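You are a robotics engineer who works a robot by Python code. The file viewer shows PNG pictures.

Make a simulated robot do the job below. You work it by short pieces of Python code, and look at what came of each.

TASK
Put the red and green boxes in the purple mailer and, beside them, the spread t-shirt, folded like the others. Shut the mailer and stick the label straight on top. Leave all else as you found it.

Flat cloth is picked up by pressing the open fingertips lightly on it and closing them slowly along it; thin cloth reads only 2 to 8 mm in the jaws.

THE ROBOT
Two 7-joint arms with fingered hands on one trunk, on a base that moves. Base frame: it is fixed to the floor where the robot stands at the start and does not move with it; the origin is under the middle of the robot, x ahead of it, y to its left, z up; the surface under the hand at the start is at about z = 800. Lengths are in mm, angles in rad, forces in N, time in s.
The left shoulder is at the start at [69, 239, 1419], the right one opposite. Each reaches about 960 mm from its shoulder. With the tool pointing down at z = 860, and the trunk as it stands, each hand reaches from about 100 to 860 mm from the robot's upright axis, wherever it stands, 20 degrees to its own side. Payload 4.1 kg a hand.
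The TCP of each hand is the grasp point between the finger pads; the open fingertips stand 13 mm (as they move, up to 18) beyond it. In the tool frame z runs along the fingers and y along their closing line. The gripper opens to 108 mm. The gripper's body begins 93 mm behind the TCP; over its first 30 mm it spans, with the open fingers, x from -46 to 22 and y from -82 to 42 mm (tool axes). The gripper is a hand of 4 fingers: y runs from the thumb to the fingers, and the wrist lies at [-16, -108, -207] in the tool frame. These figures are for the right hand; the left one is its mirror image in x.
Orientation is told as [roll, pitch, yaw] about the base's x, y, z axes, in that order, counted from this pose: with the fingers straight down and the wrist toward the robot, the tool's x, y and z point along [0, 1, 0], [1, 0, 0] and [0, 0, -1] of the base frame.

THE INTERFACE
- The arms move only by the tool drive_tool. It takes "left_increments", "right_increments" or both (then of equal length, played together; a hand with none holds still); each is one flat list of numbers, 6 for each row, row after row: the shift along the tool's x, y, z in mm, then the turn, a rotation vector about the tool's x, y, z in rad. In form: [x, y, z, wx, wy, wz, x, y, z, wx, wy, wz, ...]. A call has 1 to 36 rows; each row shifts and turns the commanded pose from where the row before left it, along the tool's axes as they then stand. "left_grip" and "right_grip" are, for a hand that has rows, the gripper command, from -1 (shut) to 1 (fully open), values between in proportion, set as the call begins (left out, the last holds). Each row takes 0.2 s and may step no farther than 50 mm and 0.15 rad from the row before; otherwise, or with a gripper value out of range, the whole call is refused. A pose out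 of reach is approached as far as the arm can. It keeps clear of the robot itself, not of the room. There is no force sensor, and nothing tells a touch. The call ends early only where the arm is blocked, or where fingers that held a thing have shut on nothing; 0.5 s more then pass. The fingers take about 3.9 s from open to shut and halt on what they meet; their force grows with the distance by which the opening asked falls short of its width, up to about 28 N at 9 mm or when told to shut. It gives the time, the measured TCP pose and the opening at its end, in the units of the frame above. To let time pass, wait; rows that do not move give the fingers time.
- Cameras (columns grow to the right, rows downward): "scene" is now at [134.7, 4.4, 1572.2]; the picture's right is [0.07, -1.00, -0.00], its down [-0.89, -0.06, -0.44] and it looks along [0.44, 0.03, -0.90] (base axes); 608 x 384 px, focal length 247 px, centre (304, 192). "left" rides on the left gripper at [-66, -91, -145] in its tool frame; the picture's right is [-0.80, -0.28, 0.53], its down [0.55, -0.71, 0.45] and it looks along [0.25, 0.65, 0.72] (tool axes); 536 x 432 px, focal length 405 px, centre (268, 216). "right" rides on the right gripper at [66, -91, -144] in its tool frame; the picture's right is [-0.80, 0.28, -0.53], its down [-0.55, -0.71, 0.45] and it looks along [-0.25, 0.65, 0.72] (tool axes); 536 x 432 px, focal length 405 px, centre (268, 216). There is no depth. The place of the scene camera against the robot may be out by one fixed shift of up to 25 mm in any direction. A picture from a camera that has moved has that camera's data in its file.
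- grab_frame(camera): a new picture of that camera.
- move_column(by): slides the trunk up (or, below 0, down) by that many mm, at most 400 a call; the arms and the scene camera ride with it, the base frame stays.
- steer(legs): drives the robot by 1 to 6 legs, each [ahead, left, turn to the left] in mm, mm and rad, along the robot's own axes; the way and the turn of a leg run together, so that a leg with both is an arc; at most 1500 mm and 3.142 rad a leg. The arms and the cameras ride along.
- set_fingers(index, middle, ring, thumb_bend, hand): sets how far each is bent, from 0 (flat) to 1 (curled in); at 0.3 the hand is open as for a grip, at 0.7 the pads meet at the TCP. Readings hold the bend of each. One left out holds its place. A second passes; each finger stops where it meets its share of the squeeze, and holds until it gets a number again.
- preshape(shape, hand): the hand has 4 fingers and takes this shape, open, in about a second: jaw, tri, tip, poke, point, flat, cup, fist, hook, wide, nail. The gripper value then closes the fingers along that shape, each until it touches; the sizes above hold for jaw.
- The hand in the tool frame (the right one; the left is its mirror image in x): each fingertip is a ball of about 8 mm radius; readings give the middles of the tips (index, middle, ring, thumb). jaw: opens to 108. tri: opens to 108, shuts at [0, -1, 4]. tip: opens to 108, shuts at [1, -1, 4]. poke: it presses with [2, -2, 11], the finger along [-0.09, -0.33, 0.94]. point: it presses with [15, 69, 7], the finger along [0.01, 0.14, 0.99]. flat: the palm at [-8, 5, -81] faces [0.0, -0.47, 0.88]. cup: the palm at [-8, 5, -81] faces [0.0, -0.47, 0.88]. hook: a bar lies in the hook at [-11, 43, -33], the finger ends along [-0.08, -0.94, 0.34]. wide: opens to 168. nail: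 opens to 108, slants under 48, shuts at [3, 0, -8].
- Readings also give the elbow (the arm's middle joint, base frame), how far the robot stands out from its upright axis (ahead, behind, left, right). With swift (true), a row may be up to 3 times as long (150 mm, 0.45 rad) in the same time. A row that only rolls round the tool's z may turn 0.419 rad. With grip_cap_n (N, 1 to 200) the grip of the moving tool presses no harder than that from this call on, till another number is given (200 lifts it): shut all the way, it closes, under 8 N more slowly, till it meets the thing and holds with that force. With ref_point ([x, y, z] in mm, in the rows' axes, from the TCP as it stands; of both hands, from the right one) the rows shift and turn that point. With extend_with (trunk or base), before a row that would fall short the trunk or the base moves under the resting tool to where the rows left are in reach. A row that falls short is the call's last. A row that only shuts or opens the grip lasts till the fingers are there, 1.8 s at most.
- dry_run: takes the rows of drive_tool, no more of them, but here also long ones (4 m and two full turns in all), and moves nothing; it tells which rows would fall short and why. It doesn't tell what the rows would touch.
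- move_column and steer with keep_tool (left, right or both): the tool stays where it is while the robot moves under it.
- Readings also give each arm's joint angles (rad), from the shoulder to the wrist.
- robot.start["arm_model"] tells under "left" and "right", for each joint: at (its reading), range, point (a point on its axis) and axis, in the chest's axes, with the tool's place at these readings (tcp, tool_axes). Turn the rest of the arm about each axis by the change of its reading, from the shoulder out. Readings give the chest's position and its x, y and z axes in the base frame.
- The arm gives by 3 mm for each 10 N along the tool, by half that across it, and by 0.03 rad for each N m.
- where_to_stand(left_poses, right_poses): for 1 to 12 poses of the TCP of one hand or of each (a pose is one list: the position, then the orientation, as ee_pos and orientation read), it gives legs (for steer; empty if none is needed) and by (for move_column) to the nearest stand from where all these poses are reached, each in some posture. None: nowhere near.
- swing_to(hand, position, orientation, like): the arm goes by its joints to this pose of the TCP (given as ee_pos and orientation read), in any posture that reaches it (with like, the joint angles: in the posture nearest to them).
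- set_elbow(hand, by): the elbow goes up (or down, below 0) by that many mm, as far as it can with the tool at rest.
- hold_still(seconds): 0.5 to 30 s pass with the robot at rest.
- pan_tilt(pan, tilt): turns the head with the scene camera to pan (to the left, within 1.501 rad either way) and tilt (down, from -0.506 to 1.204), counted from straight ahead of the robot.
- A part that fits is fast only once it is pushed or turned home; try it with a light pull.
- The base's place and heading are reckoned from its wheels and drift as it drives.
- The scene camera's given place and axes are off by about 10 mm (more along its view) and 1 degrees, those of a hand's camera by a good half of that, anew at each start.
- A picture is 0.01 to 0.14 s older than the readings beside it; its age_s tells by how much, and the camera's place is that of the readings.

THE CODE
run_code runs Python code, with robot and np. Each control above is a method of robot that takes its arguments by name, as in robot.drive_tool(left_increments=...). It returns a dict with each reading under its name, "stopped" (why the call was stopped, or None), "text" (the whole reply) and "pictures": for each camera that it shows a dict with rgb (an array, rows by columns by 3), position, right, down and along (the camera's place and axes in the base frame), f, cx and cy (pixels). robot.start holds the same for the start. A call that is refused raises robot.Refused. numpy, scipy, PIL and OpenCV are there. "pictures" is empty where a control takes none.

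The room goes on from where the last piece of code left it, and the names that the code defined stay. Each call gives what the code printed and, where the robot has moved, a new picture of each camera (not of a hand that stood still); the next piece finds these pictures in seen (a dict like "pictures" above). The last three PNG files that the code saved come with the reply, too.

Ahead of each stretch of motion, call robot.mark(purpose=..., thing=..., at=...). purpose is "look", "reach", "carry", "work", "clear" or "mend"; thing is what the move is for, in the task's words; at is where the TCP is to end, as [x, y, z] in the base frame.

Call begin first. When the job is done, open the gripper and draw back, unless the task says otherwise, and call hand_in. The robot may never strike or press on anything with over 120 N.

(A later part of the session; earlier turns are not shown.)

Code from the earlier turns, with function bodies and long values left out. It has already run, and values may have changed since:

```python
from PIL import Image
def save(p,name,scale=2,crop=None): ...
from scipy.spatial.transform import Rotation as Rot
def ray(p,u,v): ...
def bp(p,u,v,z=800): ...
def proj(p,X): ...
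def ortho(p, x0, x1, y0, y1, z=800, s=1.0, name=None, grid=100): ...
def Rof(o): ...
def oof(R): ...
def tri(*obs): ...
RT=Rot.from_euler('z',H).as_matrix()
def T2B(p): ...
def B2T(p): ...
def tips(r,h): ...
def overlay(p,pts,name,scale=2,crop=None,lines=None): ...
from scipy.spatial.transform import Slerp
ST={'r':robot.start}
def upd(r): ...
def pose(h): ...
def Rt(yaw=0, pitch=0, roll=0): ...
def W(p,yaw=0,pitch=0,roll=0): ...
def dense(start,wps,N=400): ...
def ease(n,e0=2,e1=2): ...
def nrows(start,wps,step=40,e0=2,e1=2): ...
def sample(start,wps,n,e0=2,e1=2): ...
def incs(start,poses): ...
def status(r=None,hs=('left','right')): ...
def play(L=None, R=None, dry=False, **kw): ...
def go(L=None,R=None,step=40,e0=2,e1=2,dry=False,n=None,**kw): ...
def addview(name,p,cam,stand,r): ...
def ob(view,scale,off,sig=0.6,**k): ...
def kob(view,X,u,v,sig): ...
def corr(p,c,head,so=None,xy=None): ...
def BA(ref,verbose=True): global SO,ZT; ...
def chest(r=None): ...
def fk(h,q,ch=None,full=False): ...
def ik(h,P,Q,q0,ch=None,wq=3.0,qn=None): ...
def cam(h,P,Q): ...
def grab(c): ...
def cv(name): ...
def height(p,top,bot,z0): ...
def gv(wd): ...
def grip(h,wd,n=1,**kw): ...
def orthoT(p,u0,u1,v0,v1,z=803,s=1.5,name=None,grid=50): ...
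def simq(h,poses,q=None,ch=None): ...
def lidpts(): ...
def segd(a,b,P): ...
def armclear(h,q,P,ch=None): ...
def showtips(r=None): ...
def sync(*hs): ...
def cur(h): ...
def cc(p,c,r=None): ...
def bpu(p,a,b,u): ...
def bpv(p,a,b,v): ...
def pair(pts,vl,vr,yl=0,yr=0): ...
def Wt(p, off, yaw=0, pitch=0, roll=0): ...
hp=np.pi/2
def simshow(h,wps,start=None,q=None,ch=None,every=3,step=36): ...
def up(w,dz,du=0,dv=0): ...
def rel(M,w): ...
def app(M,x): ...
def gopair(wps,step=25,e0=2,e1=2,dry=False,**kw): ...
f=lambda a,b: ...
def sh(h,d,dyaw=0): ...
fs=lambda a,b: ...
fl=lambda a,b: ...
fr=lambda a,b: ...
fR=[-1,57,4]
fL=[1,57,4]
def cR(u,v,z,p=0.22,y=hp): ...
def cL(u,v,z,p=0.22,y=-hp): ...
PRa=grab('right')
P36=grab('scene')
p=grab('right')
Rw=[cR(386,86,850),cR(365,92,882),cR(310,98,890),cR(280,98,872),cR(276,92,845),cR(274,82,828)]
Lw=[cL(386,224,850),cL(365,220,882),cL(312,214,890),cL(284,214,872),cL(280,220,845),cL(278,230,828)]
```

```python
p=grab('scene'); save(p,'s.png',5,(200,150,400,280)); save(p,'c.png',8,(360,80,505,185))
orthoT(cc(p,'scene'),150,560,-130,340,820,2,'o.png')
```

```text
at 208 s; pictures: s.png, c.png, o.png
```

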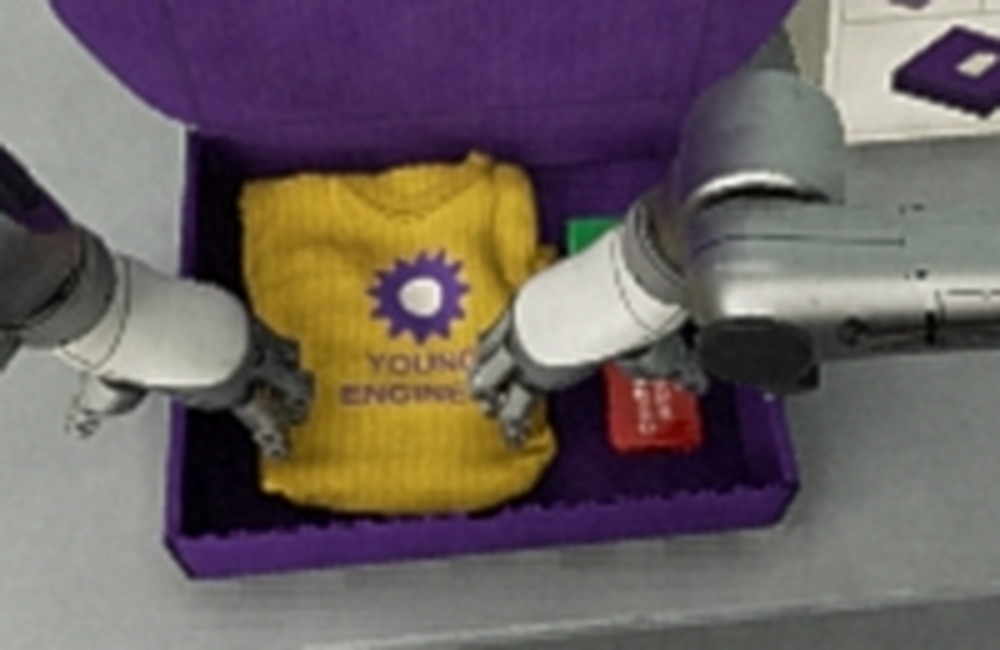

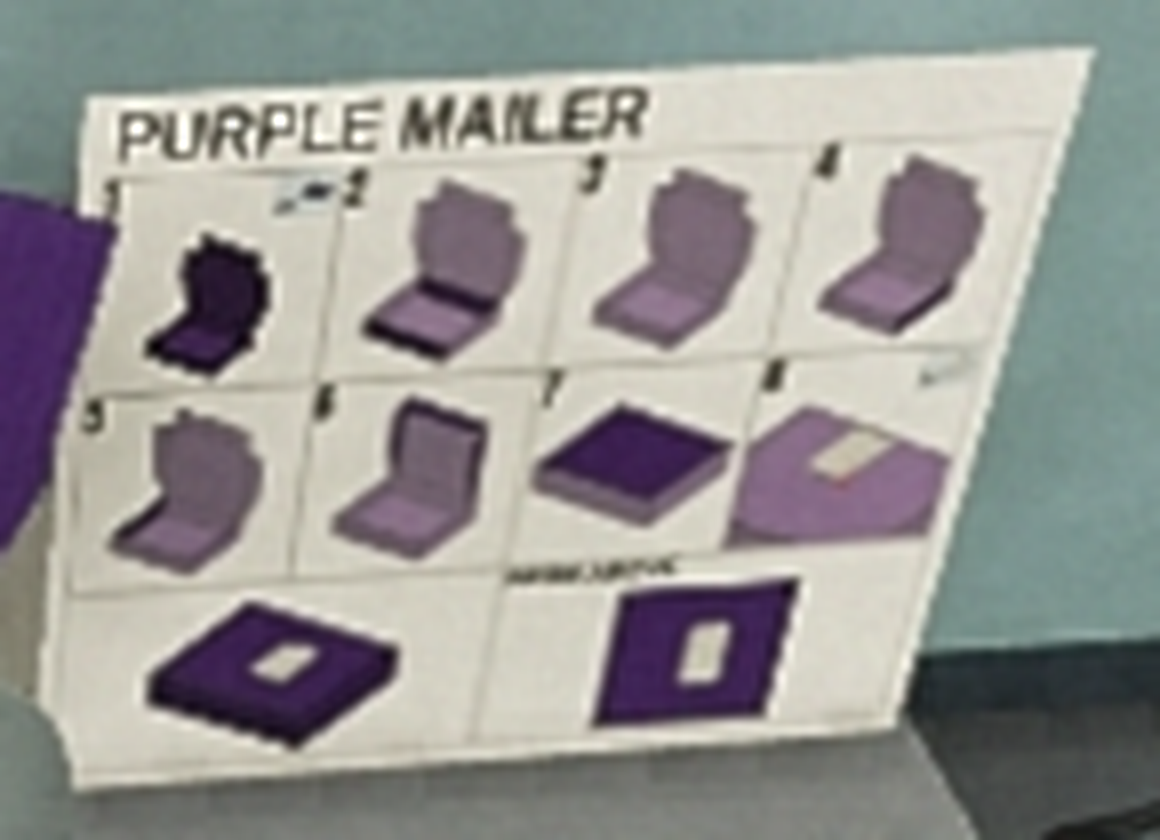

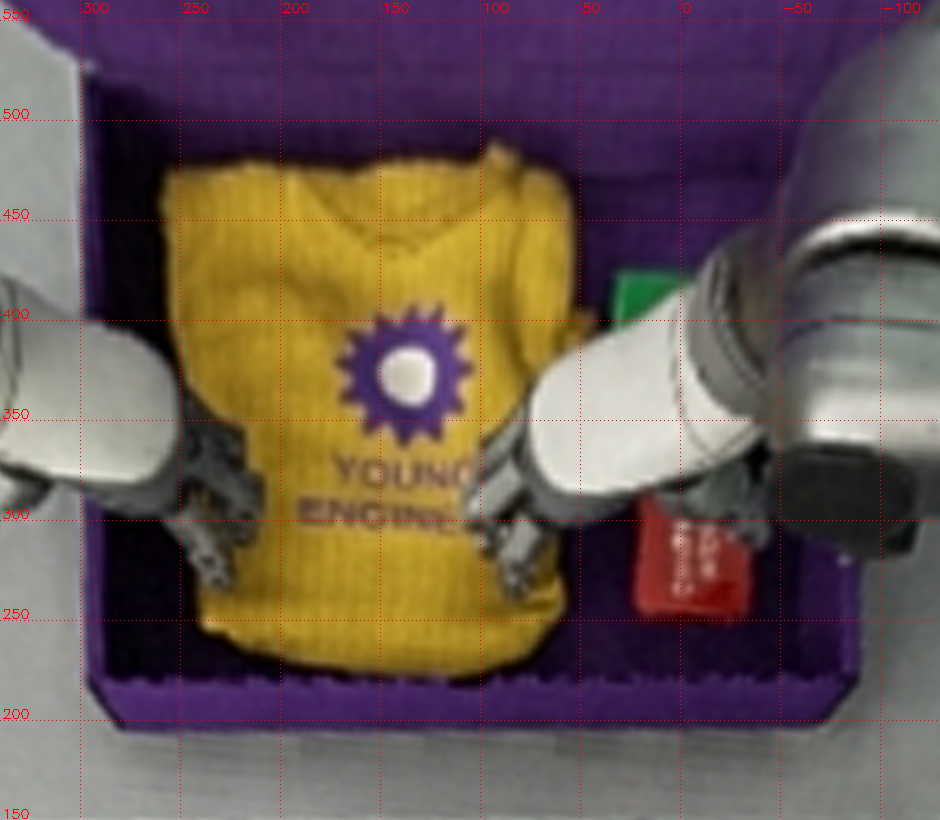

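```python
D2=np.radians
HG=np.array([484.,0,875.]); LL=274.; VC={'left':273.,'right':-63.}
def lidax(lam):
    # e: hinge->top ; f: inner-face normal
    l=D2(lam); return np.array([-np.cos(l),0,np.sin(l)]),np.array([-np.sin(l),0,-np.cos(l)])
def PQ(p,z,y):
    z=np.array(z,float);z/=np.linalg.norm(z); y=np.array(y,float); y=y-z*(y@z); y/=np.linalg.norm(y)
    return (T2B(p),RT@np.c_[np.cross(y,z),y,z])
def tuck(v,psi,phi,r=50,lam=91.2,back=0):
    e,f=lidax(lam); d=lambda a:e*np.cos(D2(a))+f*np.sin(D2(a)); n=lambda a:-e*np.sin(D2(a))+f*np.cos(D2(a))
    p=HG+[0,v,0]+LL*e+r*d(psi)+(4+back)*d(phi)
    return PQ(p,-d(phi),-n(phi))
def side(h,th,phi,beta,r=50,s=225,lam=91.2,back=0):
    e,f=lidax(lam); o=np.array([0,1. if h=='left' else -1.,0])
    d=lambda a:o*np.cos(D2(a))+f*np.sin(D2(a)); n=lambda a:-o*np.sin(D2(a))+f*np.cos(D2(a))
    z=-(d(phi)*np.cos(D2(beta))+e*np.sin(D2(beta)))
    p=HG+[0,VC[h],0]+s*e+r*d(th)-(4+back)*z
    return PQ(p,z,-n(phi))
for h,v in (('left',200),('right',10)):
    w=[sh(h,[0,0,80]),W([360,v+(40 if h=='left' else -20),1130],-0.7 if h=='left' else 0.7,0),tuck(v,0,10,back=50),tuck(v,0,10),tuck(v,30,35),tuck(v,60,55),tuck(v,90,75),tuck(v,120,95)]
    simshow(h,w,every=2); print()
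```

```text
l [277.  284.8 856.7] e 0.0 q [1.3, 0.74, -2.38, 1.71, -0.0, -0.04, 1.07] elb [ 246.9  526.4 1363.7] wr [ 293.3  345.2 1082.4]
l [277.  284.8 915.8] e 0.0 q [1.45, 0.79, -2.44, 1.86, 0.01, -0.06, 1.11] elb [ 252.2  530.  1421.4] wr [ 293.3  345.2 1141.4]
l [283.6 280.8 976.9] e 0.0 q [1.52, 0.92, -2.4, 2.02, 0.05, -0.16, 1.21] elb [ 233.4  561.6 1461.4] wr [ 281.8  353.2 1199.5]
l [ 304.   269.  1033.1] e 0.0 q [1.58, 1.01, -2.34, 2.14, 0.12, -0.28, 1.33] elb [ 216.4  580.8 1491.3] wr [ 279.1  350.3 1251.3]
l [ 332.1  253.7 1085. ] e 0.0 q [1.65, 1.05, -2.27, 2.21, 0.21, -0.41, 1.48] elb [ 206.8  586.6 1515.7] wr [ 282.8  338.2 1297.7]
l [ 361.7  239.3 1132.6] e 0.0 q [1.71, 1.07, -2.21, 2.25, 0.31, -0.54, 1.63] elb [ 202.9  583.6 1537.1] wr [ 287.8  320.6 1339.4]
l [ 403.3  223.2 1184.6] e 0.0 q [1.82, 1.02, -2.16, 2.25, 0.47, -0.7, 1.77] elb [ 208.9  559.4 1569.2] wr [ 302.6  288.1 1385.9]
l [ 451.6  207.3 1232. ] e 0.0 q [1.92, 0.94, -2.11, 2.17, 0.66, -0.84, 1.89] elb [ 218.1  523.6 1598.5] wr [ 328.9  249.9 1426.8]
l [ 482.7  200.  1252.2] e 0.0 q [1.95, 0.86, -2.08, 2.11, 0.76, -0.99, 2.03] elb [ 229.5  491.7 1607.6] wr [ 344.2  216.2 1440.3]
l [ 488.8  200.  1200.9] e 0.0 q [1.82, 0.82, -2.09, 2.08, 0.54, -1.06, 2.15] elb [ 249.6  490.9 1560.7] wr [ 337.1  216.2 1378.6]
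l [ 472.8  200.  1198.2] e 0.0 q [1.73, 0.8, -2.13, 2.16, 0.22, -1.33, 2.32] elb [ 257.8  494.4 1527.9] wr [ 283.9  216.2 1335.6]
l [ 456.8  200.  1192. ] e 0.0 q [1.64, 0.73, -2.2, 2.18, -0.04, -1.61, 2.42] elb [ 270.1  482.4 1487.2] wr [ 241.   216.2 1281.6]
l [ 444.   200.  1177.7] e 0.0 q [1.54, 0.63, -2.28, 2.1, -0.26, -1.87, 2.48] elb [ 280.4  460.1 1436.1] wr [ 213.3  216.2 1214.5]
l [ 437.2  200.  1160.5] e 0.0 q [1.26, 0.61, -2.13, 1.91, -0.62, -1.96, 2.3] elb [ 260.   482.  1337.7] wr [ 204.3  216.2 1142.6]
l [ 436.5  200.  1142.5] e 0.0 q [1.07, 0.57, -2.02, 1.66, -0.93, -1.96, 2.25] elb [ 232.7  483.9 1267.9] wr [ 214.2  216.2 1070.7]
l [ 440.6  200.  1127.6] e 0.0 q [0.96, 0.51, -1.93, 1.41, -1.13, -1.96, 2.3] elb [ 211.9  472.2 1224.4] wr [ 236.5  216.2 1013.9]
l [ 441.9  200.  1124.6] e 0.0 q [0.94, 0.49, -1.91, 1.35, -1.17, -1.96, 2.32] elb [ 207.7  468.6 1216.2] wr [ 242.5  216.2 1003. ]

r [273.   27.2 856.7] e 0.0 q [0.68, 0.72, -1.38, 1.88, 0.91, -0.9, -0.26] elb [ 138.5 -319.9 1194.6] wr [ 289.2  -33.2 1082.4]
r [273.   27.2 915.8] e 0.0 q [0.73, 0.78, -1.34, 2.02, 0.95, -0.98, -0.19] elb [ 149.5 -335.8 1222. ] wr [ 289.2  -33.2 1141.5]
r [280.3  22.2 976.9] e 0.0 q [0.71, 0.86, -1.23, 2.17, 0.89, -1.04, 0.05] elb [ 137.4 -360.3 1236.2] wr [ 278.4  -50.1 1199.6]
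r [ 302.4    8.9 1033.1] e 0.0 q [0.69, 0.92, -1.11, 2.26, 0.84, -1.08, 0.27] elb [ 127.2 -380.2 1251.3] wr [ 277.4  -72.4 1251.3]
r [ 332.    -4.6 1085. ] e 0.0 q [0.69, 0.96, -0.99, 2.31, 0.81, -1.13, 0.49] elb [ 124.4 -391.  1264.9] wr [ 282.6  -89.1 1297.7]
r [ 361.6   -9.9 1132.6] e 0.0 q [0.72, 0.96, -0.9, 2.32, 0.77, -1.23, 0.71] elb [ 132.3 -388.7 1272.1] wr [ 287.6  -91.3 1339.4]
r [ 402.8   -4.3 1184.6] e 0.0 q [0.82, 0.9, -0.86, 2.29, 0.7, -1.39, 0.92] elb [ 164.6 -364.6 1282.3] wr [ 302.   -69.1 1385.8]
r [ 451.4    4.9 1232. ] e 0.0 q [0.94, 0.81, -0.85, 2.19, 0.65, -1.55, 1.09] elb [ 203.1 -328.3 1298.3] wr [ 328.6  -37.7 1426.8]
r [ 482.7   10.  1252.2] e 0.0 q [1.01, 0.72, -0.88, 2.1, 0.54, -1.69, 1.25] elb [ 226.4 -295.5 1303.2] wr [ 344.1   -6.1 1440.3]
r [ 488.8   10.  1200.9] e 0.0 q [0.91, 0.71, -0.96, 2.07, 0.35, -1.57, 1.28] elb [ 207.4 -301.1 1269.6] wr [ 337.    -6.1 1378.5]
r [ 472.8   10.  1198.2] e 0.0 q [0.81, 0.73, -1.04, 2.15, -0.01, -1.52, 1.36] elb [ 181.2 -313.8 1240.6] wr [ 283.8   -6.1 1335.5]
r [ 456.8   10.  1192. ] e 0.0 q [0.71, 0.73, -1.14, 2.15, -0.39, -1.44, 1.46] elb [ 152.6 -322.4 1212.1] wr [ 241.    -6.1 1281.5]
r [ 444.    10.  1177.7] e 0.0 q [0.63, 0.73, -1.22, 2.05, -0.77, -1.37, 1.63] elb [ 126.  -327.2 1188.9] wr [ 213.3   -6.1 1214.4]
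r [ 437.2   10.  1160.5] e 0.0 q [0.58, 0.71, -1.29, 1.88, -1.12, -1.37, 1.85] elb [ 113.2 -324.2 1175. ] wr [ 204.3   -6.1 1142.4]
r [ 436.5   10.  1142.5] e 0.0 q [0.58, 0.66, -1.35, 1.65, -1.39, -1.45, 2.08] elb [ 114.9 -308.7 1164.2] wr [ 214.2   -6.1 1070.6]
r [ 440.6   10.  1127.6] e 0.0 q [0.6, 0.59, -1.37, 1.42, -1.56, -1.57, 2.25] elb [ 122.9 -284.4 1154.3] wr [ 236.6   -6.1 1013.7]
r [ 441.9   10.  1124.6] e 0.0 q [0.61, 0.57, -1.38, 1.37, -1.59, -1.59, 2.28] elb [ 125.  -278.2 1152.2] wr [ 242.6   -6.1 1002.8]
at 208 s; pictures: none, as the robot has not moved
```

```python
qr=np.array([0.61, 0.57, -1.38, 1.37, -1.59, -1.59, 2.28])
for beta in (20,45):
  print('beta',beta)
  for h in ('left','right'):
    w=[side(h,0,0,beta,back=50),side(h,0,0,beta),side(h,30,30,beta),side(h,60,55,beta),side(h,90,72,beta),side(h,105,80,beta),side(h,95,75,beta+10,lam=70),side(h,95,75,beta+20,lam=50)]
    q=np.array([0.7,0.9,-1.2,2.0,0.8,-1.0,0.0])
    for p in w:
        q,e=ik(h,*p,q,wq=2.0); pts=fk(h,q,full=True)[2]
        print(h[0],B2T(p[0]),round(e,1),q.round(2).tolist(),'elb',B2T(pts[3]),'wr',B2T(pts[5]),'cam',B2T(p[0]+p[1]@[66 if h=='right' else -66,-91,-144]))
```

```text
beta 20
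l [ 489.1  373.7 1118.4] 0.0 [0.36, 0.83, -0.28, 1.65, 1.77, -0.72, 0.47] elb [  42.4  626.2 1186.2] wr [ 382.   573.8 1176.2] cam [ 400.4  486.5 1231.6]
l [ 488.7  326.8 1101.3] 0.0 [0.37, 0.77, -0.36, 1.69, 1.64, -0.64, 0.56] elb [  47.9  608.8 1170.9] wr [ 381.7  526.8 1159.1] cam [ 400.1  439.5 1214.5]
l [ 461.9  319.6 1101.9] 0.0 [0.08, 0.14, -0.04, 2.03, 0.48, -0.84, 1.08] elb [ -49.2  412.2 1043.6] wr [ 269.3  438.8 1161.4] cam [ 329.   371.7 1216. ]
l [ 442.4  300.2 1102.3] 0.0 [-0.03, -0.35, -0.04, 2.04, -0.26, -0.73, 1.23] elb [ -86.5  226.2 1059.6] wr [ 217.6  326.3 1162.5] cam [ 300.2  290.3 1216.6]
l [ 435.2  274.2 1102.4] 0.1 [-0.08, -0.35, -0.23, 1.86, -1.05, -0.73, 2.03] elb [-103.8  220.6 1061.1] wr [ 212.6  233.2 1162.7] cam [ 302.2  222.5 1216.5]
l [ 436.8  260.7 1102.4] 0.0 [-0.04, -0.35, -0.29, 1.76, -1.28, -0.87, 2.29] elb [ -92.9  219.  1062.1] wr [ 222.1  189.  1162.5] cam [ 312.3  190.7 1216.3]
l [ 356.4  269.5 1070.1] 0.0 [-0.26, -0.05, -0.46, 1.8, -1.57, -0.78, 2.84] elb [-181.4  322.8 1043.2] wr [ 129.4  213.6 1082.8] cam [ 206.9  205.4 1153.1]
l [ 297.3  269.4 1015.4] 61.7 [-0.24, 0.19, -0.73, 1.79, -1.57, -1.12, 2.95] elb [-182.   408.8 1044.9] wr [  77.5  202.2 1051. ] cam [ 137.   199.1 1067.8]
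r [ 489.1 -163.7 1118.4] 0.0 [0.34, 0.84, -0.2, 1.6, 1.82, -0.79, 0.4] elb [  39.4 -390.2 1187.3] wr [ 382.1 -363.8 1176.3] cam [ 400.4 -276.5 1231.6]
r [ 488.7 -116.8 1101.3] 0.0 [0.34, 0.79, -0.28, 1.65, 1.72, -0.7, 0.48] elb [  42.9 -374.7 1172.5] wr [ 381.7 -316.9 1159.2] cam [ 400.1 -229.5 1214.5]
r [ 461.9 -109.6 1101.9] 0.0 [0.07, 0.18, 0.03, 2.03, 0.57, -0.86, 1.03] elb [ -49.4 -188.8 1046.1] wr [ 269.3 -228.7 1161.5] cam [ 329.  -161.7 1216. ]
r [ 442.4  -90.2 1102.3] 0.0 [-0.0, -0.35, 0.07, 2.08, -0.14, -0.77, 1.12] elb [ -77.3   10.2 1059.3] wr [ 217.6 -116.3 1162.7] cam [ 300.2  -80.3 1216.6]
r [ 435.2  -64.2 1102.4] 0.1 [-0.07, -0.35, -0.16, 1.91, -0.95, -0.7, 1.92] elb [-101.8   16.4 1060.4] wr [ 212.7  -23.1 1162.8] cam [ 302.2  -12.5 1216.5]
r [ 436.8  -50.7 1102.4] 0.0 [-0.05, -0.35, -0.22, 1.81, -1.22, -0.81, 2.22] elb [ -94.3   18.2 1061.3] wr [ 222.2   21.2 1162.6] cam [ 312.3   19.3 1216.3]
r [ 356.4  -59.5 1070.1] 0.0 [-0.29, -0.05, -0.38, 1.83, -1.54, -0.7, 2.83] elb [-189.4  -87.7 1045.2] wr [ 129.4   -3.4 1082.8] cam [ 206.9    4.6 1153.1]
r [ 297.3  -59.4 1015.4] 64.2 [-0.3, 0.18, -0.63, 1.83, -1.57, -1.02, 2.95] elb [-200.5 -169.4 1049.6] wr [  79.6    8.6 1054.4] cam [ 137.    10.9 1067.8]
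beta 45
l [ 489.5  361.2 1138.1] 0.0 [0.51, 0.99, -0.54, 1.87, 1.21, -0.76, 0.94] elb [  70.2  655.8 1248.1] wr [ 384.2  519.1 1275.2] cam [ 401.6  416.3 1288.5]
l [ 488.8  325.8 1102.8] 0.0 [0.49, 0.9, -0.58, 1.85, 1.07, -0.75, 0.98] elb [  74.9  632.2 1216.9] wr [ 383.4  483.7 1239.9] cam [ 400.9  381.  1253.1]
l [ 462.4  318.8 1103.3] 0.0 [0.26, 0.56, -0.43, 2.07, 0.23, -1.13, 1.55] elb [  16.8  546.2 1107.4] wr [ 292.6  401.4 1241.8] cam [ 359.1  321.  1254. ]
l [ 443.2  299.6 1103.7] 0.0 [0.24, 0.3, -0.52, 2.08, -0.31, -1.46, 1.83] elb [  11.5  451.7 1065.8] wr [ 254.7  301.6 1242.6] cam [ 348.9  256.7 1254.2]
l [ 436.1  273.9 1103.9] 0.0 [0.29, 0.12, -0.6, 1.95, -0.61, -1.67, 2.02] elb [  27.1  382.1 1059.9] wr [ 255.4  219.8 1242.6] cam [ 358.6  204.4 1254. ]
l [ 437.7  260.6 1103.8] 0.0 [0.33, 0.04, -0.61, 1.86, -0.71, -1.76, 2.11] elb [  39.7  349.8 1064. ] wr [ 266.3  181.5 1242.4] cam [ 370.7  180.5 1253.8]
l [ 357.   269.2 1071.7] 0.0 [0.07, 0.21, -0.81, 2.0, -0.93, -1.57, 2.32] elb [ -62.5  415.8 1042.3] wr [ 156.1  199.  1169.2] cam [ 255.7  188.7 1200.7]
l [ 297.6  269.1 1017.1] 0.0 [-0.07, 0.31, -0.96, 1.85, -1.2, -1.5, 2.72] elb [-120.5  451.1 1046.5] wr [  84.4  191.1 1074.2] cam [ 177.   181.4 1122.6]
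r [ 489.5 -151.2 1138.1] 0.0 [0.5, 1.08, -0.55, 1.84, 1.32, -0.7, 0.86] elb [  63.5 -433.2 1271.3] wr [ 384.1 -309.  1275.3] cam [ 401.6 -206.3 1288.5]
r [ 488.8 -115.8 1102.8] 0.0 [0.48, 0.98, -0.59, 1.84, 1.17, -0.69, 0.93] elb [  69.1 -412.4 1238.8] wr [ 383.4 -273.6 1240. ] cam [ 400.9 -171.  1253.1]
r [ 462.4 -108.8 1103.3] 0.0 [0.22, 0.63, -0.39, 2.08, 0.29, -1.09, 1.54] elb [   8.  -329.7 1118.4] wr [ 292.6 -191.3 1241.9] cam [ 359.1 -111.  1254. ]
r [ 443.2  -89.6 1103.7] 0.0 [0.21, 0.36, -0.47, 2.11, -0.26, -1.44, 1.83] elb [   4.4 -235.4 1070. ] wr [ 254.7  -91.4 1242.7] cam [ 348.9  -46.7 1254.2]
r [ 436.1  -63.9 1103.9] 0.0 [0.26, 0.18, -0.55, 2.0, -0.56, -1.66, 2.0] elb [  22.1 -164.9 1059.7] wr [ 255.4   -9.7 1242.7] cam [ 358.6    5.6 1254. ]
r [ 437.7  -50.6 1103.8] 0.0 [0.31, 0.1, -0.57, 1.91, -0.68, -1.75, 2.09] elb [  35.8 -132.3 1061.9] wr [ 266.4   28.7 1242.4] cam [ 370.7   29.5 1253.8]
r [ 357.   -59.2 1071.7] 0.0 [0.03, 0.26, -0.76, 2.04, -0.9, -1.53, 2.31] elb [ -73.  -196.3 1044.8] wr [ 156.1   11.2 1169.2] cam [ 255.7   21.3 1200.7]
r [ 297.6  -59.1 1017.1] 0.0 [-0.11, 0.36, -0.9, 1.89, -1.19, -1.44, 2.73] elb [-134.  -230.5 1052.8] wr [  84.4   19.1 1074.1] cam [ 177.    28.6 1122.6]
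at 208 s; pictures: none, as the robot has not moved
```

```python
robot.mark(purpose='clear',thing='t-shirt',at=T2B([285,15,960]).tolist())
r=go([sh('left',[0,0,50]),W([287,297,960],-hp+0.1,0.2)],[sh('right',[0,0,50]),W([285,15,960],hp-0.2,0.15)],step=34,e0=2,e1=1)
status()
pl,pr,ps=grab('left'),grab('right'),grab('scene')
save(pl,'l.png',2); save(pr,'r.png',2); save(ps,'s.png',5,(200,150,400,280))
```

```text
t 209.6 stopped None base [-140.9, 161.3, -0.264] chest z 1419.2
left T [287.2 296.9 959.8] rpy [0.003, 0.199, -1.474] w 99.7 elb [ 235.8  554.  1460. ] q [1.525, 0.892, -2.447, 1.963, 0.044, -0.075, 1.131]
right T [285.1  14.3 960.2] rpy [0.0, 0.154, 1.369] w 100.4 elb [ 128.  -365.1 1233. ] q [0.682, 0.866, -1.227, 2.138, 0.904, -0.986, 0.002]
at 210 s; pictures: scene, right, left, l.png, r.png, s.png
```

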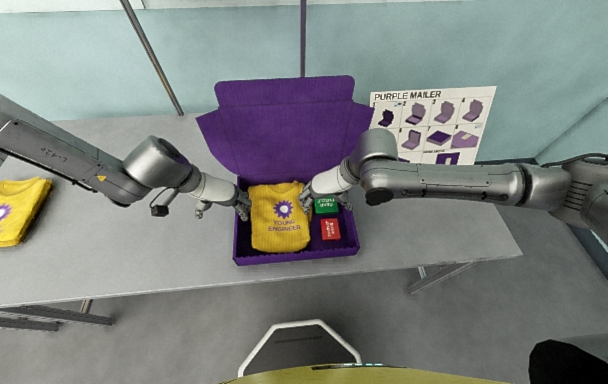

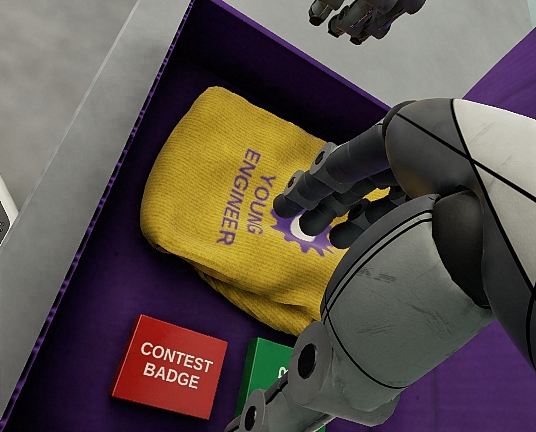

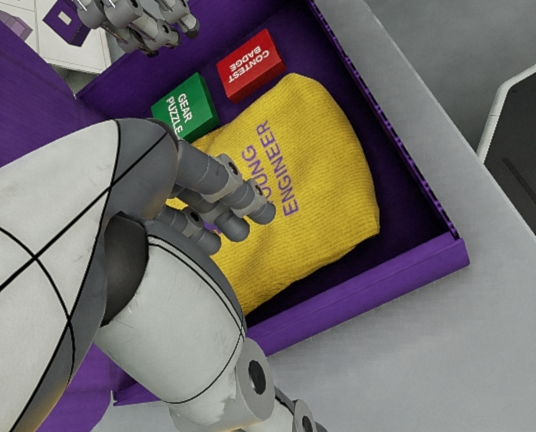

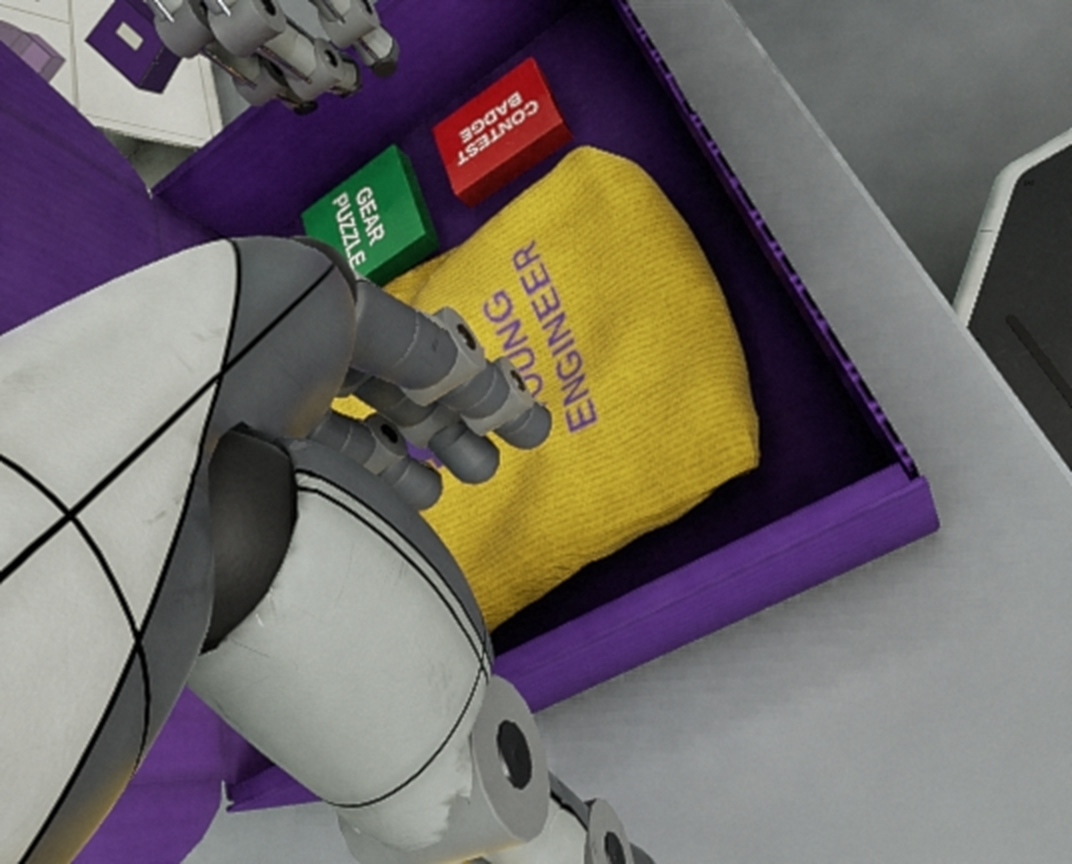

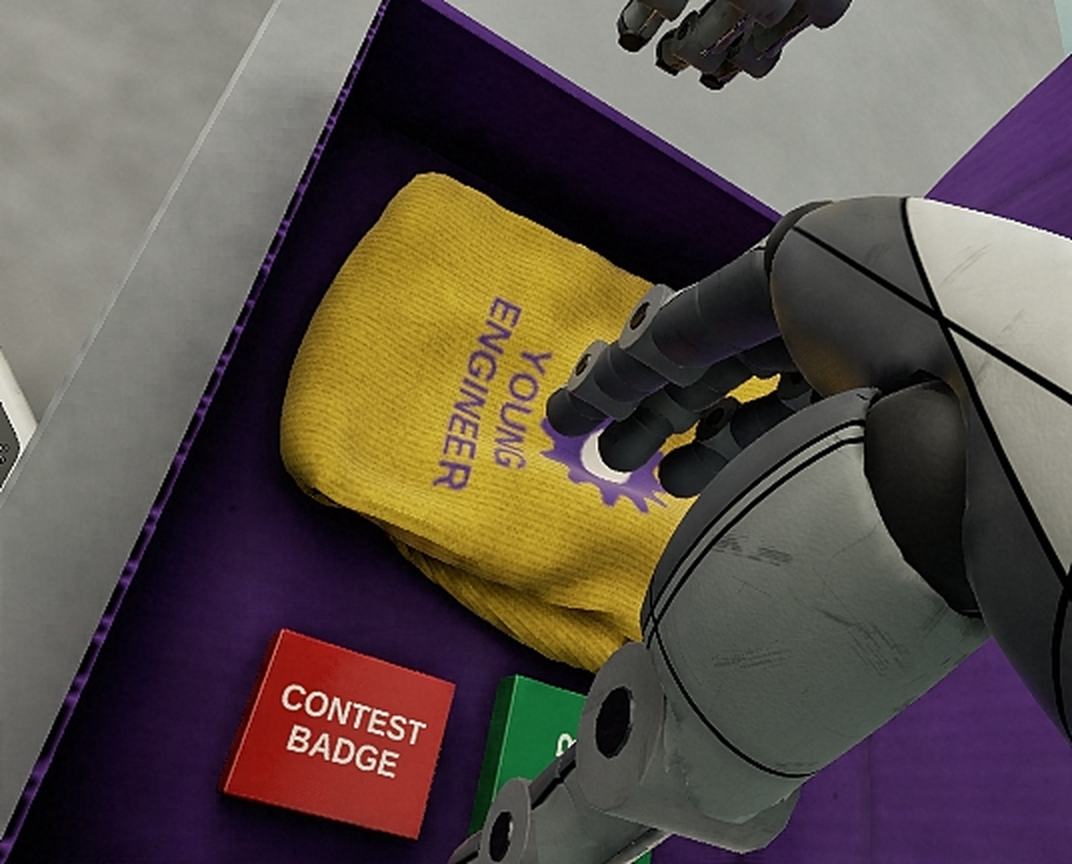

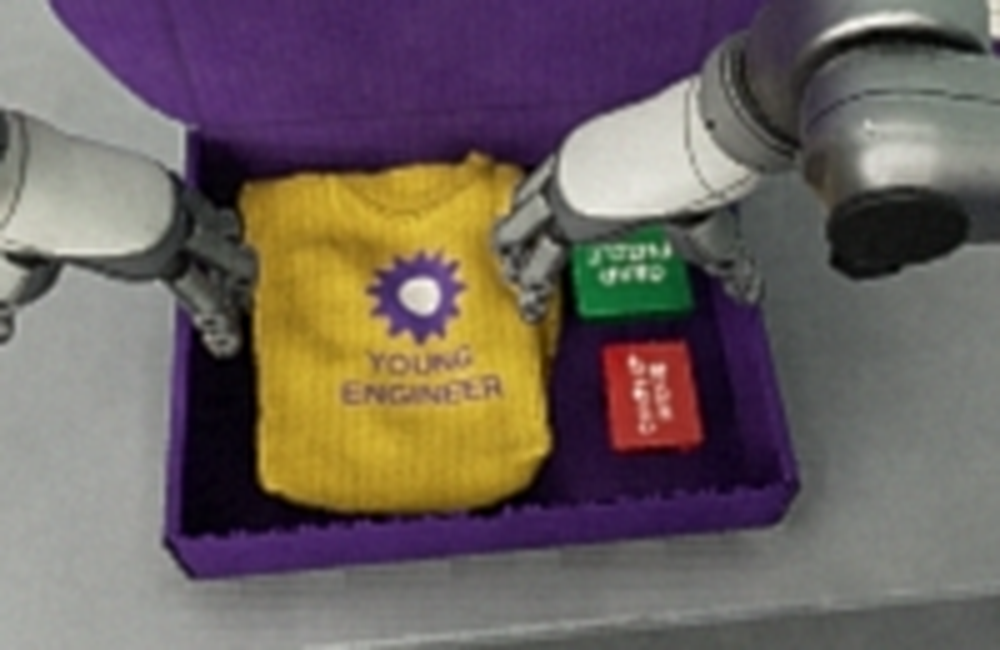

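```python
cl,cr,cs=cc(pl,'left'),cc(pr,'right'),cc(ps,'scene')
for nm,a,b in (('E bottom-left',(594,425),(493,299)),('R bottom right',(538,243),(435,486)),('front-left corner',(757,467),(425,175)),('front-right',(588,148),(312,490)),('red corner',(531,58),(222,790))):
    X,e=tri((cl,a[0]/2-.25,a[1]/2-.25),(cr,b[0]/2-.25,b[1]/2-.25)); print(nm,B2T(X),e)
# silhouette of the fold end in both cameras: intersect
for z in (815,830,845):
    print(z,'L',[B2T(bp(cl,x/2,y/2,z)).round().tolist()[:2] for x,y in ((640,165),(690,240),(725,310),(748,380))],'R',[B2T(bp(cr,x/2,y/2,z)).round().tolist()[:2] for x,y in ((285,460),(285,390),(310,320),(350,250))])
print(B2T(cl['position']),B2T(cr['position']))
# dense check with NCC along height
import cv2
def patch(c,u,v,z,half=14):
    g=np.mgrid[-half:half+.1:0.7,-half:half+.1:0.7].reshape(2,-1).T
    X=np.c_[g+[u,v],np.full(len(g),z)]@RT.T; uv=proj(c,X).astype(np.float32)
    im=cv2.cvtColor(c['rgb'],cv2.COLOR_RGB2GRAY).astype(np.float32); im=cv2.GaussianBlur(im,(0,0),0.8)-cv2.GaussianBlur(im,(0,0),4)
    a=cv2.remap(im,uv[None,:,0],uv[None,:,1],cv2.INTER_LINEAR)[0]; a-=a.mean(); return a/np.linalg.norm(a)
for u in (255,280,310):
    o=[]
    for v in (95,125,155,185,215):
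        zs=np.arange(808,872,0.5); s=[max(patch(cl,u+du,v,z)@patch(cr,u,v,z) for du in (-2,-1,0,1,2)) for z in zs]; o.append((float(zs[np.argmax(s)]),round(float(max(s)),2)))
    print(u,o)
```

```text
E bottom-left [298.1 188.5 824.7] [2.4, 2.2]
R bottom right [291.5  87.9 829.1] [0.7, 0.8]
front-left corner [247.3 238.  821.9] [1.1, 1.0]
front-right [247.   64.6 838.6] [1.0, 1.4]
red corner [255.2 -33.5 820.3] [0.9, 1.6]
815 L [[232.0, 71.0], [228.0, 125.0], [229.0, 166.0], [234.0, 200.0]] R [[236.0, 81.0], [227.0, 108.0], [225.0, 143.0], [230.0, 184.0]]
830 L [[231.0, 84.0], [227.0, 135.0], [228.0, 175.0], [233.0, 208.0]] R [[235.0, 75.0], [226.0, 101.0], [224.0, 133.0], [229.0, 173.0]]
845 L [[230.0, 97.0], [227.0, 146.0], [228.0, 183.0], [232.0, 215.0]] R [[233.0, 69.0], [225.0, 94.0], [223.0, 124.0], [227.0, 162.0]]
[ 212.7  349.7 1127.4] [ 205.4  -39.5 1115.7]
255 [(838.0, 0.31), (830.0, 0.25), (828.5, 0.51), (829.0, 0.25), (824.5, 0.68)]
280 [(832.0, 0.78), (824.0, 0.7), (868.5, 0.66), (828.5, 0.76), (828.5, 0.38)]
310 [(833.5, 0.72), (823.0, 0.45), (822.5, 0.5), (827.5, 0.7), (829.0, 0.24)]
at 210 s; pictures: none, as the robot has not moved
```

```python
Rw=[W([335,-5,1100],0.85,0.05),W([415,10,1228],0.25,-0.08),tuck(20,0,10,back=46)]
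p=side('left',0,0,45,back=55)
Lw=[(T2B([340,350,1060]),Slerp([0,1],Rot.from_matrix([cur('left')[1],p[1]]))([0.45]).as_matrix()[0]),(T2B([430,385,1135]),Slerp([0,1],Rot.from_matrix([cur('left')[1],p[1]]))([0.85]).as_matrix()[0]),p]
simshow('left',Lw,every=2); simshow('right',Rw,every=2)
r=go(Lw,Rw,step=38,dry=True)
```

```text
l [288.4 300.  965.3] e 0.0 q [1.52, 0.91, -2.44, 1.96, 0.06, -0.05, 1.14] elb [ 234.3  560.2 1461. ] wr [ 298.1  370.3 1188.5]
l [297.6 314.7 991.4] e 0.0 q [1.51, 1.03, -2.38, 1.97, 0.11, 0.01, 1.19] elb [ 207.2  596.4 1468.9] wr [ 304.9  405.1 1207.2]
l [ 312.8  331.3 1021.3] e 0.0 q [1.49, 1.15, -2.32, 1.98, 0.19, 0.08, 1.25] elb [ 176.4  628.8 1476.1] wr [ 312.5  444.  1226.6]
l [ 332.   345.5 1049.7] e 0.0 q [1.46, 1.25, -2.26, 1.97, 0.28, 0.13, 1.32] elb [ 150.1  651.3 1480.5] wr [ 319.2  477.3 1242.8]
l [ 354.9  357.3 1078.1] e 0.0 q [1.44, 1.32, -2.19, 1.97, 0.39, 0.16, 1.41] elb [ 129.2  666.6 1483.3] wr [ 325.7  504.1 1258.2]
l [ 383.   369.3 1107.9] e 0.0 q [1.42, 1.37, -2.12, 1.95, 0.5, 0.17, 1.5] elb [ 113.6  676.4 1486.7] wr [ 334.1  526.2 1274.7]
l [ 416.3  381.  1130.4] e 0.0 q [1.37, 1.39, -2.02, 1.93, 0.63, 0.14, 1.59] elb [ 104.6  682.6 1481.7] wr [ 345.5  542.5 1284.4]
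l [ 460.2  378.5 1139.9] e 0.0 q [1.24, 1.36, -1.81, 1.88, 0.74, 0.05, 1.68] elb [ 108.6  683.1 1454.5] wr [ 366.5  539.  1282.2]
l [ 489.6  364.7 1141.7] e 0.0 q [1.15, 1.3, -1.65, 1.83, 0.76, -0.04, 1.75] elb [ 118.9  677.4 1429.1] wr [ 384.3  522.6 1278.8]
r [288.1  12.4 971.2] e 0.0 q [0.68, 0.88, -1.21, 2.15, 0.91, -0.99, 0.03] elb [ 128.5 -368.4 1235.8] wr [ 285.1  -66.8 1191.6]
r [ 305.5    1.4 1025.4] e 0.0 q [0.68, 0.94, -1.1, 2.24, 0.87, -1.04, 0.24] elb [ 122.1 -384.9 1251.9] wr [ 283.2  -82.7 1242.9]
r [ 328.7   -5.1 1085.2] e 0.0 q [0.7, 0.97, -0.99, 2.31, 0.83, -1.14, 0.49] elb [ 124.4 -391.9 1266.3] wr [ 282.6  -89.9 1298.6]
r [ 353.    -2.5 1141.6] e 0.0 q [0.75, 0.95, -0.91, 2.35, 0.77, -1.28, 0.75] elb [ 140.8 -383.5 1275.5] wr [ 280.4  -80.2 1350.3]
r [ 381.9    3.5 1195.1] e 0.0 q [0.84, 0.9, -0.87, 2.35, 0.72, -1.46, 0.98] elb [ 169.6 -362.7 1287.7] wr [ 284.2  -60.  1398.2]
r [ 420.1   10.9 1230.8] e 0.0 q [0.93, 0.82, -0.86, 2.28, 0.65, -1.61, 1.16] elb [ 200.  -331.8 1296.7] wr [ 300.9  -32.7 1427.6]
r [ 471.4   18.4 1246.5] e 0.0 q [1.01, 0.73, -0.9, 2.13, 0.56, -1.68, 1.26] elb [ 225.6 -297.2 1303.4] wr [ 335.6   -2.7 1436.1]
r [ 483.1   20.  1248.3] e 0.0 q [1.03, 0.71, -0.9, 2.09, 0.54, -1.68, 1.28] elb [ 230.5 -289.4 1304.8] wr [ 344.5    3.9 1436.4]
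every row is in reach
left fingertips at the last pose, as now bent (base frame): [[622.0, 197.0, 1144.0], [625.0, 210.0, 1131.0], [629.0, 224.0, 1121.0], [513.0, 240.0, 1136.0]]
right fingertips at the last pose, as now bent (base frame): [[527.0, -116.0, 1253.0], [523.0, -133.0, 1253.0], [518.0, -151.0, 1257.0], [414.0, -101.0, 1237.0]]
at 210 s; pictures: scene
```

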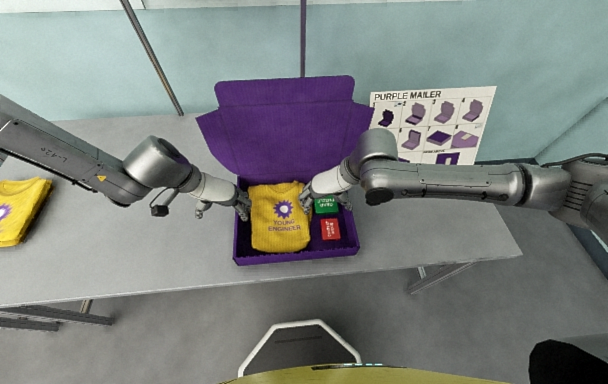

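```python
robot.mark(purpose='reach',thing='purple mailer: tuck flap of the lid',at=tuck(20,0,10)[0].tolist())
r=go(Lw,Rw,step=38,e0=1,left_grip=gv(44),right_grip=gv(44))
status(); showtips()
pl,pr,ps=grab('left'),grab('right'),grab('scene')
save(pl,'l.png',2); save(pr,'r.png',2); save(ps,'s.png',2)
```

```text
t 213.9 stopped None base [-140.9, 161.3, -0.264] chest z 1419.5
left T [ 489.3  364.  1142.1] rpy [-0.784, 0.023, 0.003] w 42.1 elb [ 112.8  679.7 1428. ] q [1.127, 1.314, -1.614, 1.861, 0.775, -0.073, 1.723]
right T [ 482.5   20.5 1248.5] rpy [-0.007, -0.152, 0.003] w 42.5 elb [ 229.3 -292.4 1310. ] q [1.035, 0.721, -0.915, 2.105, 0.543, -1.689, 1.29]
left tips [[518.3, 355.8, 1144.2], [519.3, 368.4, 1131.9], [519.4, 383.9, 1122.1], [460.0, 363.9, 1138.9]] tool [[-7.8, 28.9, 3.9], [9.7, 30.2, 3.7], [27.6, 30.6, -0.3], [2.7, -29.3, 2.8]]
right tips [[511.6, 29.4, 1249.5], [511.8, 11.1, 1249.3], [513.2, -6.0, 1253.6], [453.8, 18.0, 1241.0]] tool [[8.8, 28.9, 3.4], [-9.5, 29.1, 3.7], [-26.6, 31.0, -0.2], [-2.4, -29.5, 3.1]]
at 214 s; pictures: scene, right, left, l.png, r.png, s.png
```

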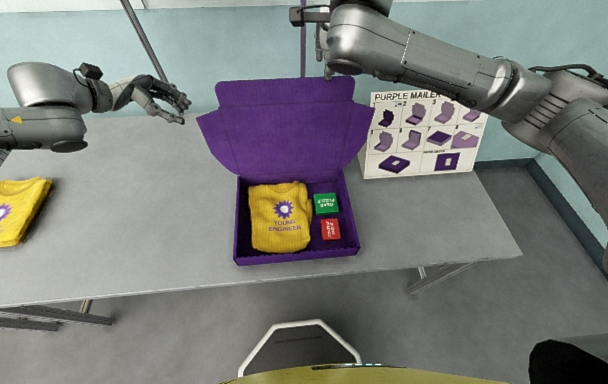

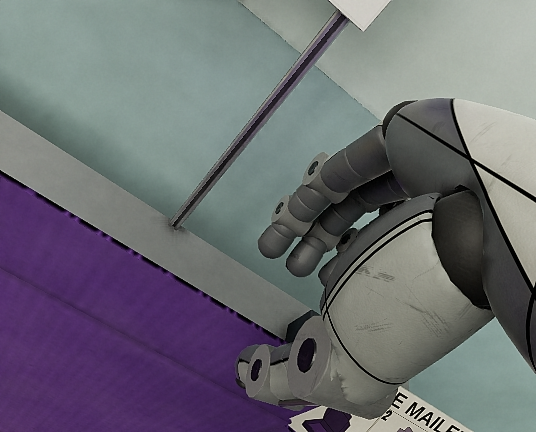

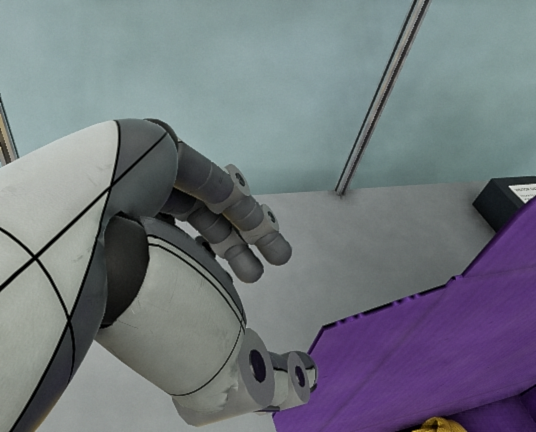

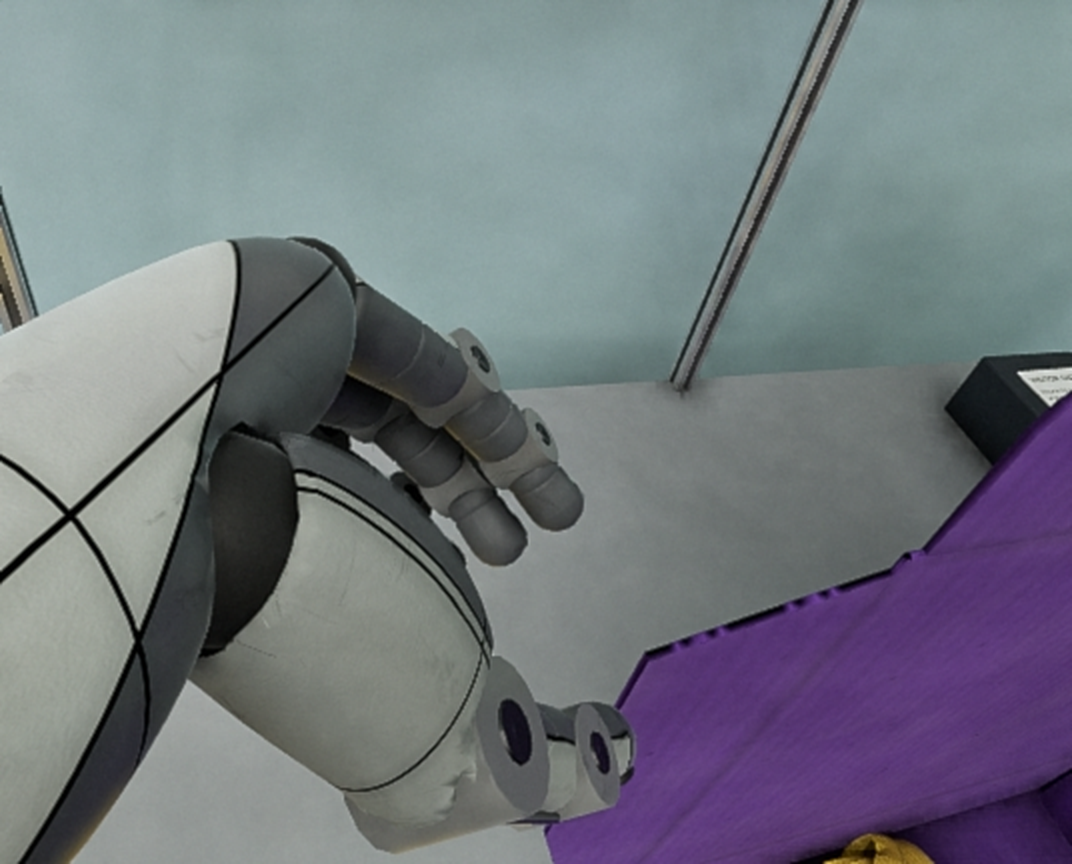

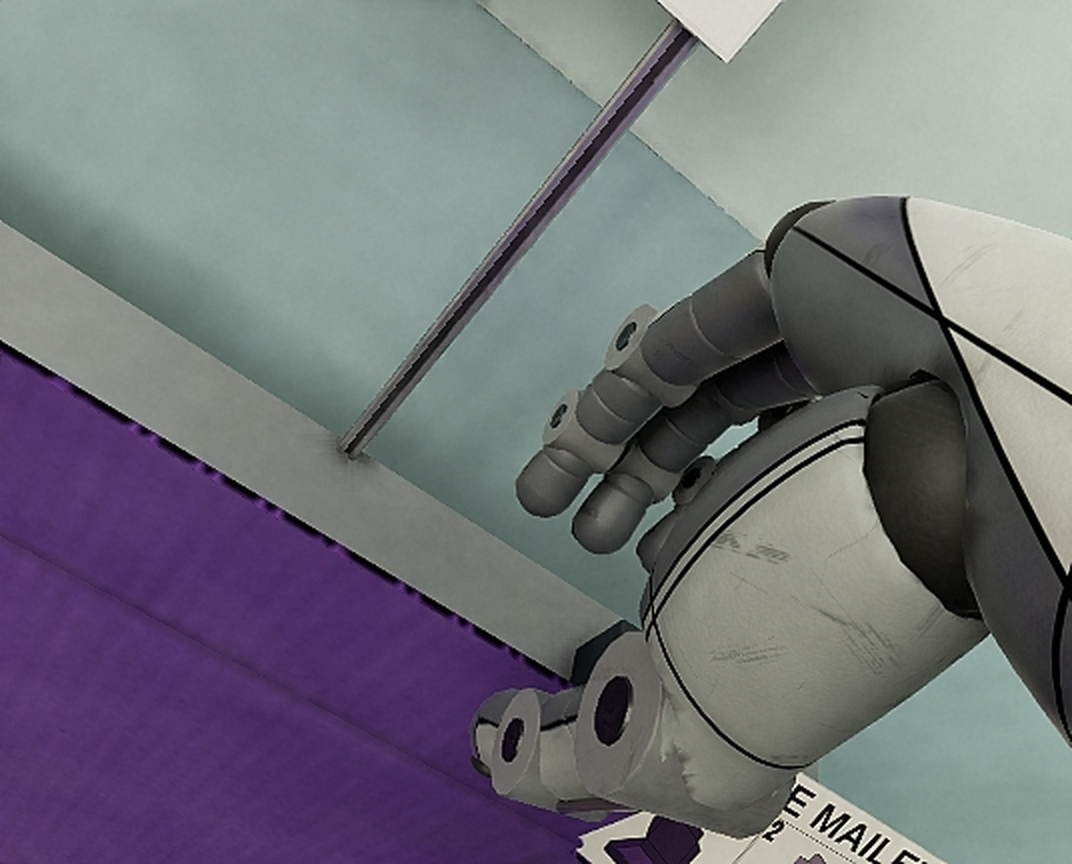

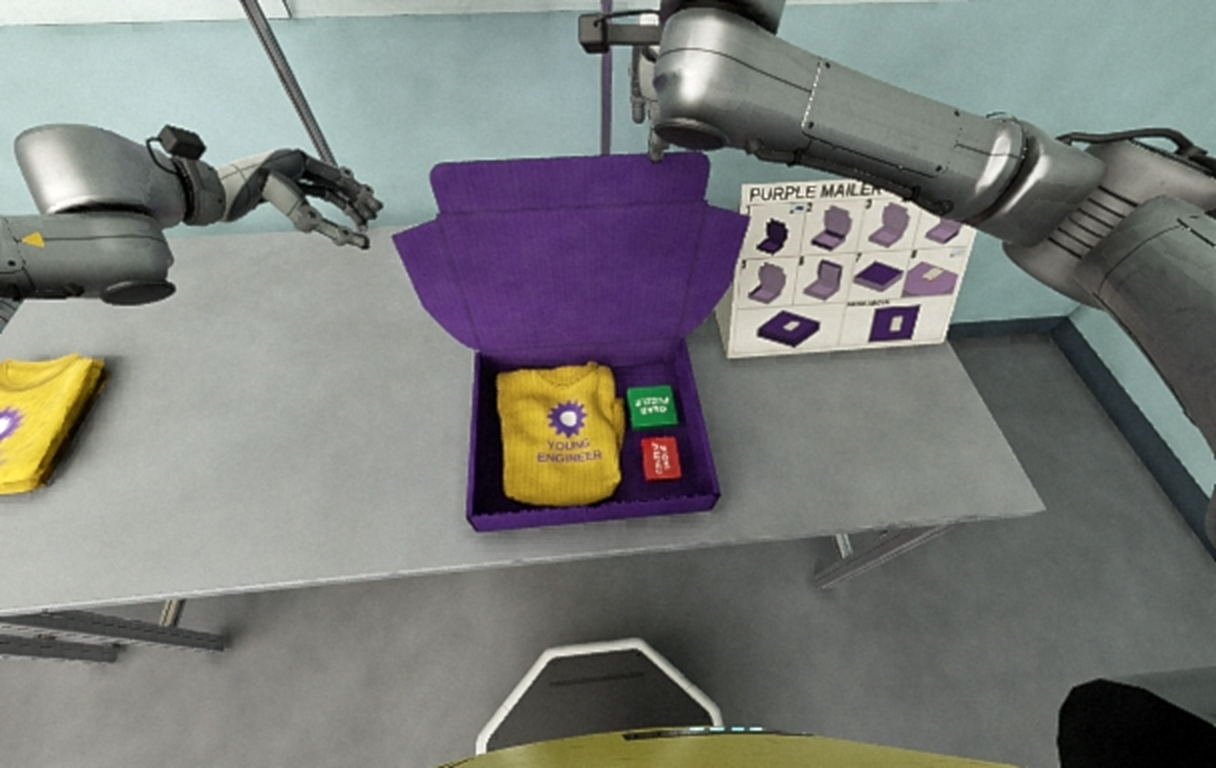

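```python
cl,cr,cs=cc(pl,'left'),cc(pr,'right'),cc(ps,'scene')
V_pre=(cl,cr,cs)
save(pl,'l.png',10,(456,160,536,250))
# measure
print('left flap tip',*[ (B2T(X),e) for X,e in [tri((cl,648/2-.25,657/2-.25),(cs,391/2-.25,236/2-.25))]])
print('left crease top',*[ (B2T(X),e) for X,e in [tri((cl,925/2-.25,553/2-.25),(cs,440/2-.25,214/2-.25))]])
def bpU(c,x,y,u):
    o,d=ray(c,x,y); o=B2T(o); d=RT.T@d; return (o+d*(u-o[0])/d[0]).round(1)
for u in (484,488,492,496):
    print(u,'R top',bpU(cr,10/2,352/2,u),bpU(cr,560/2,690/2,u),'R crease',bpU(cr,5/2,535/2,u),bpU(cr,470/2,792/2,u),'S top',bpU(cs,600/2,155/2,u),'S crease',bpU(cs,600/2,205/2,u))
im=Image.fromarray(robot.start['pictures']['scene']['rgb']); save(robot.start['pictures']['scene'],'s0.png',2)
print('block',B2T(bp(cl,946/2,405/2,801)))
```

```text
left flap tip (array([ 480.8,  337.5, 1127.4]), [1.6, 0.3])
left crease top (array([ 481.6,  269.6, 1155.9]), [1.3, 0.3])
484 R top [ 484.   141.1 1223.3] [ 484.   -3. 1221.] R crease [ 484.   129.9 1156.9] [ 484.   -18.2 1154.4] S top [ 484.    74.6 1222.3] S crease [ 484.    74.6 1155.9]
488 R top [ 488.   142.9 1217.9] [ 488.    -6.2 1215.6] R crease [ 488.   131.3 1149.2] [ 488.   -22.  1146.7] S top [ 488.    74.3 1219.7] S crease [ 488.    74.3 1152.8]
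492 R top [ 492.   144.8 1212.5] [ 492.    -9.4 1210.1] R crease [ 492.   132.8 1141.5] [ 492.   -25.7 1138.9] S top [ 492.    73.9 1217.2] S crease [ 492.    74.  1149.7]
496 R top [ 496.   146.6 1207.2] [ 496.   -12.6 1204.7] R crease [ 496.   134.3 1133.8] [ 496.   -29.4 1131.1] S top [ 496.    73.6 1214.6] S crease [ 496.    73.7 1146.7]
block [ 847. -256.  801.]
at 214 s; pictures: l.png, s0.png
```

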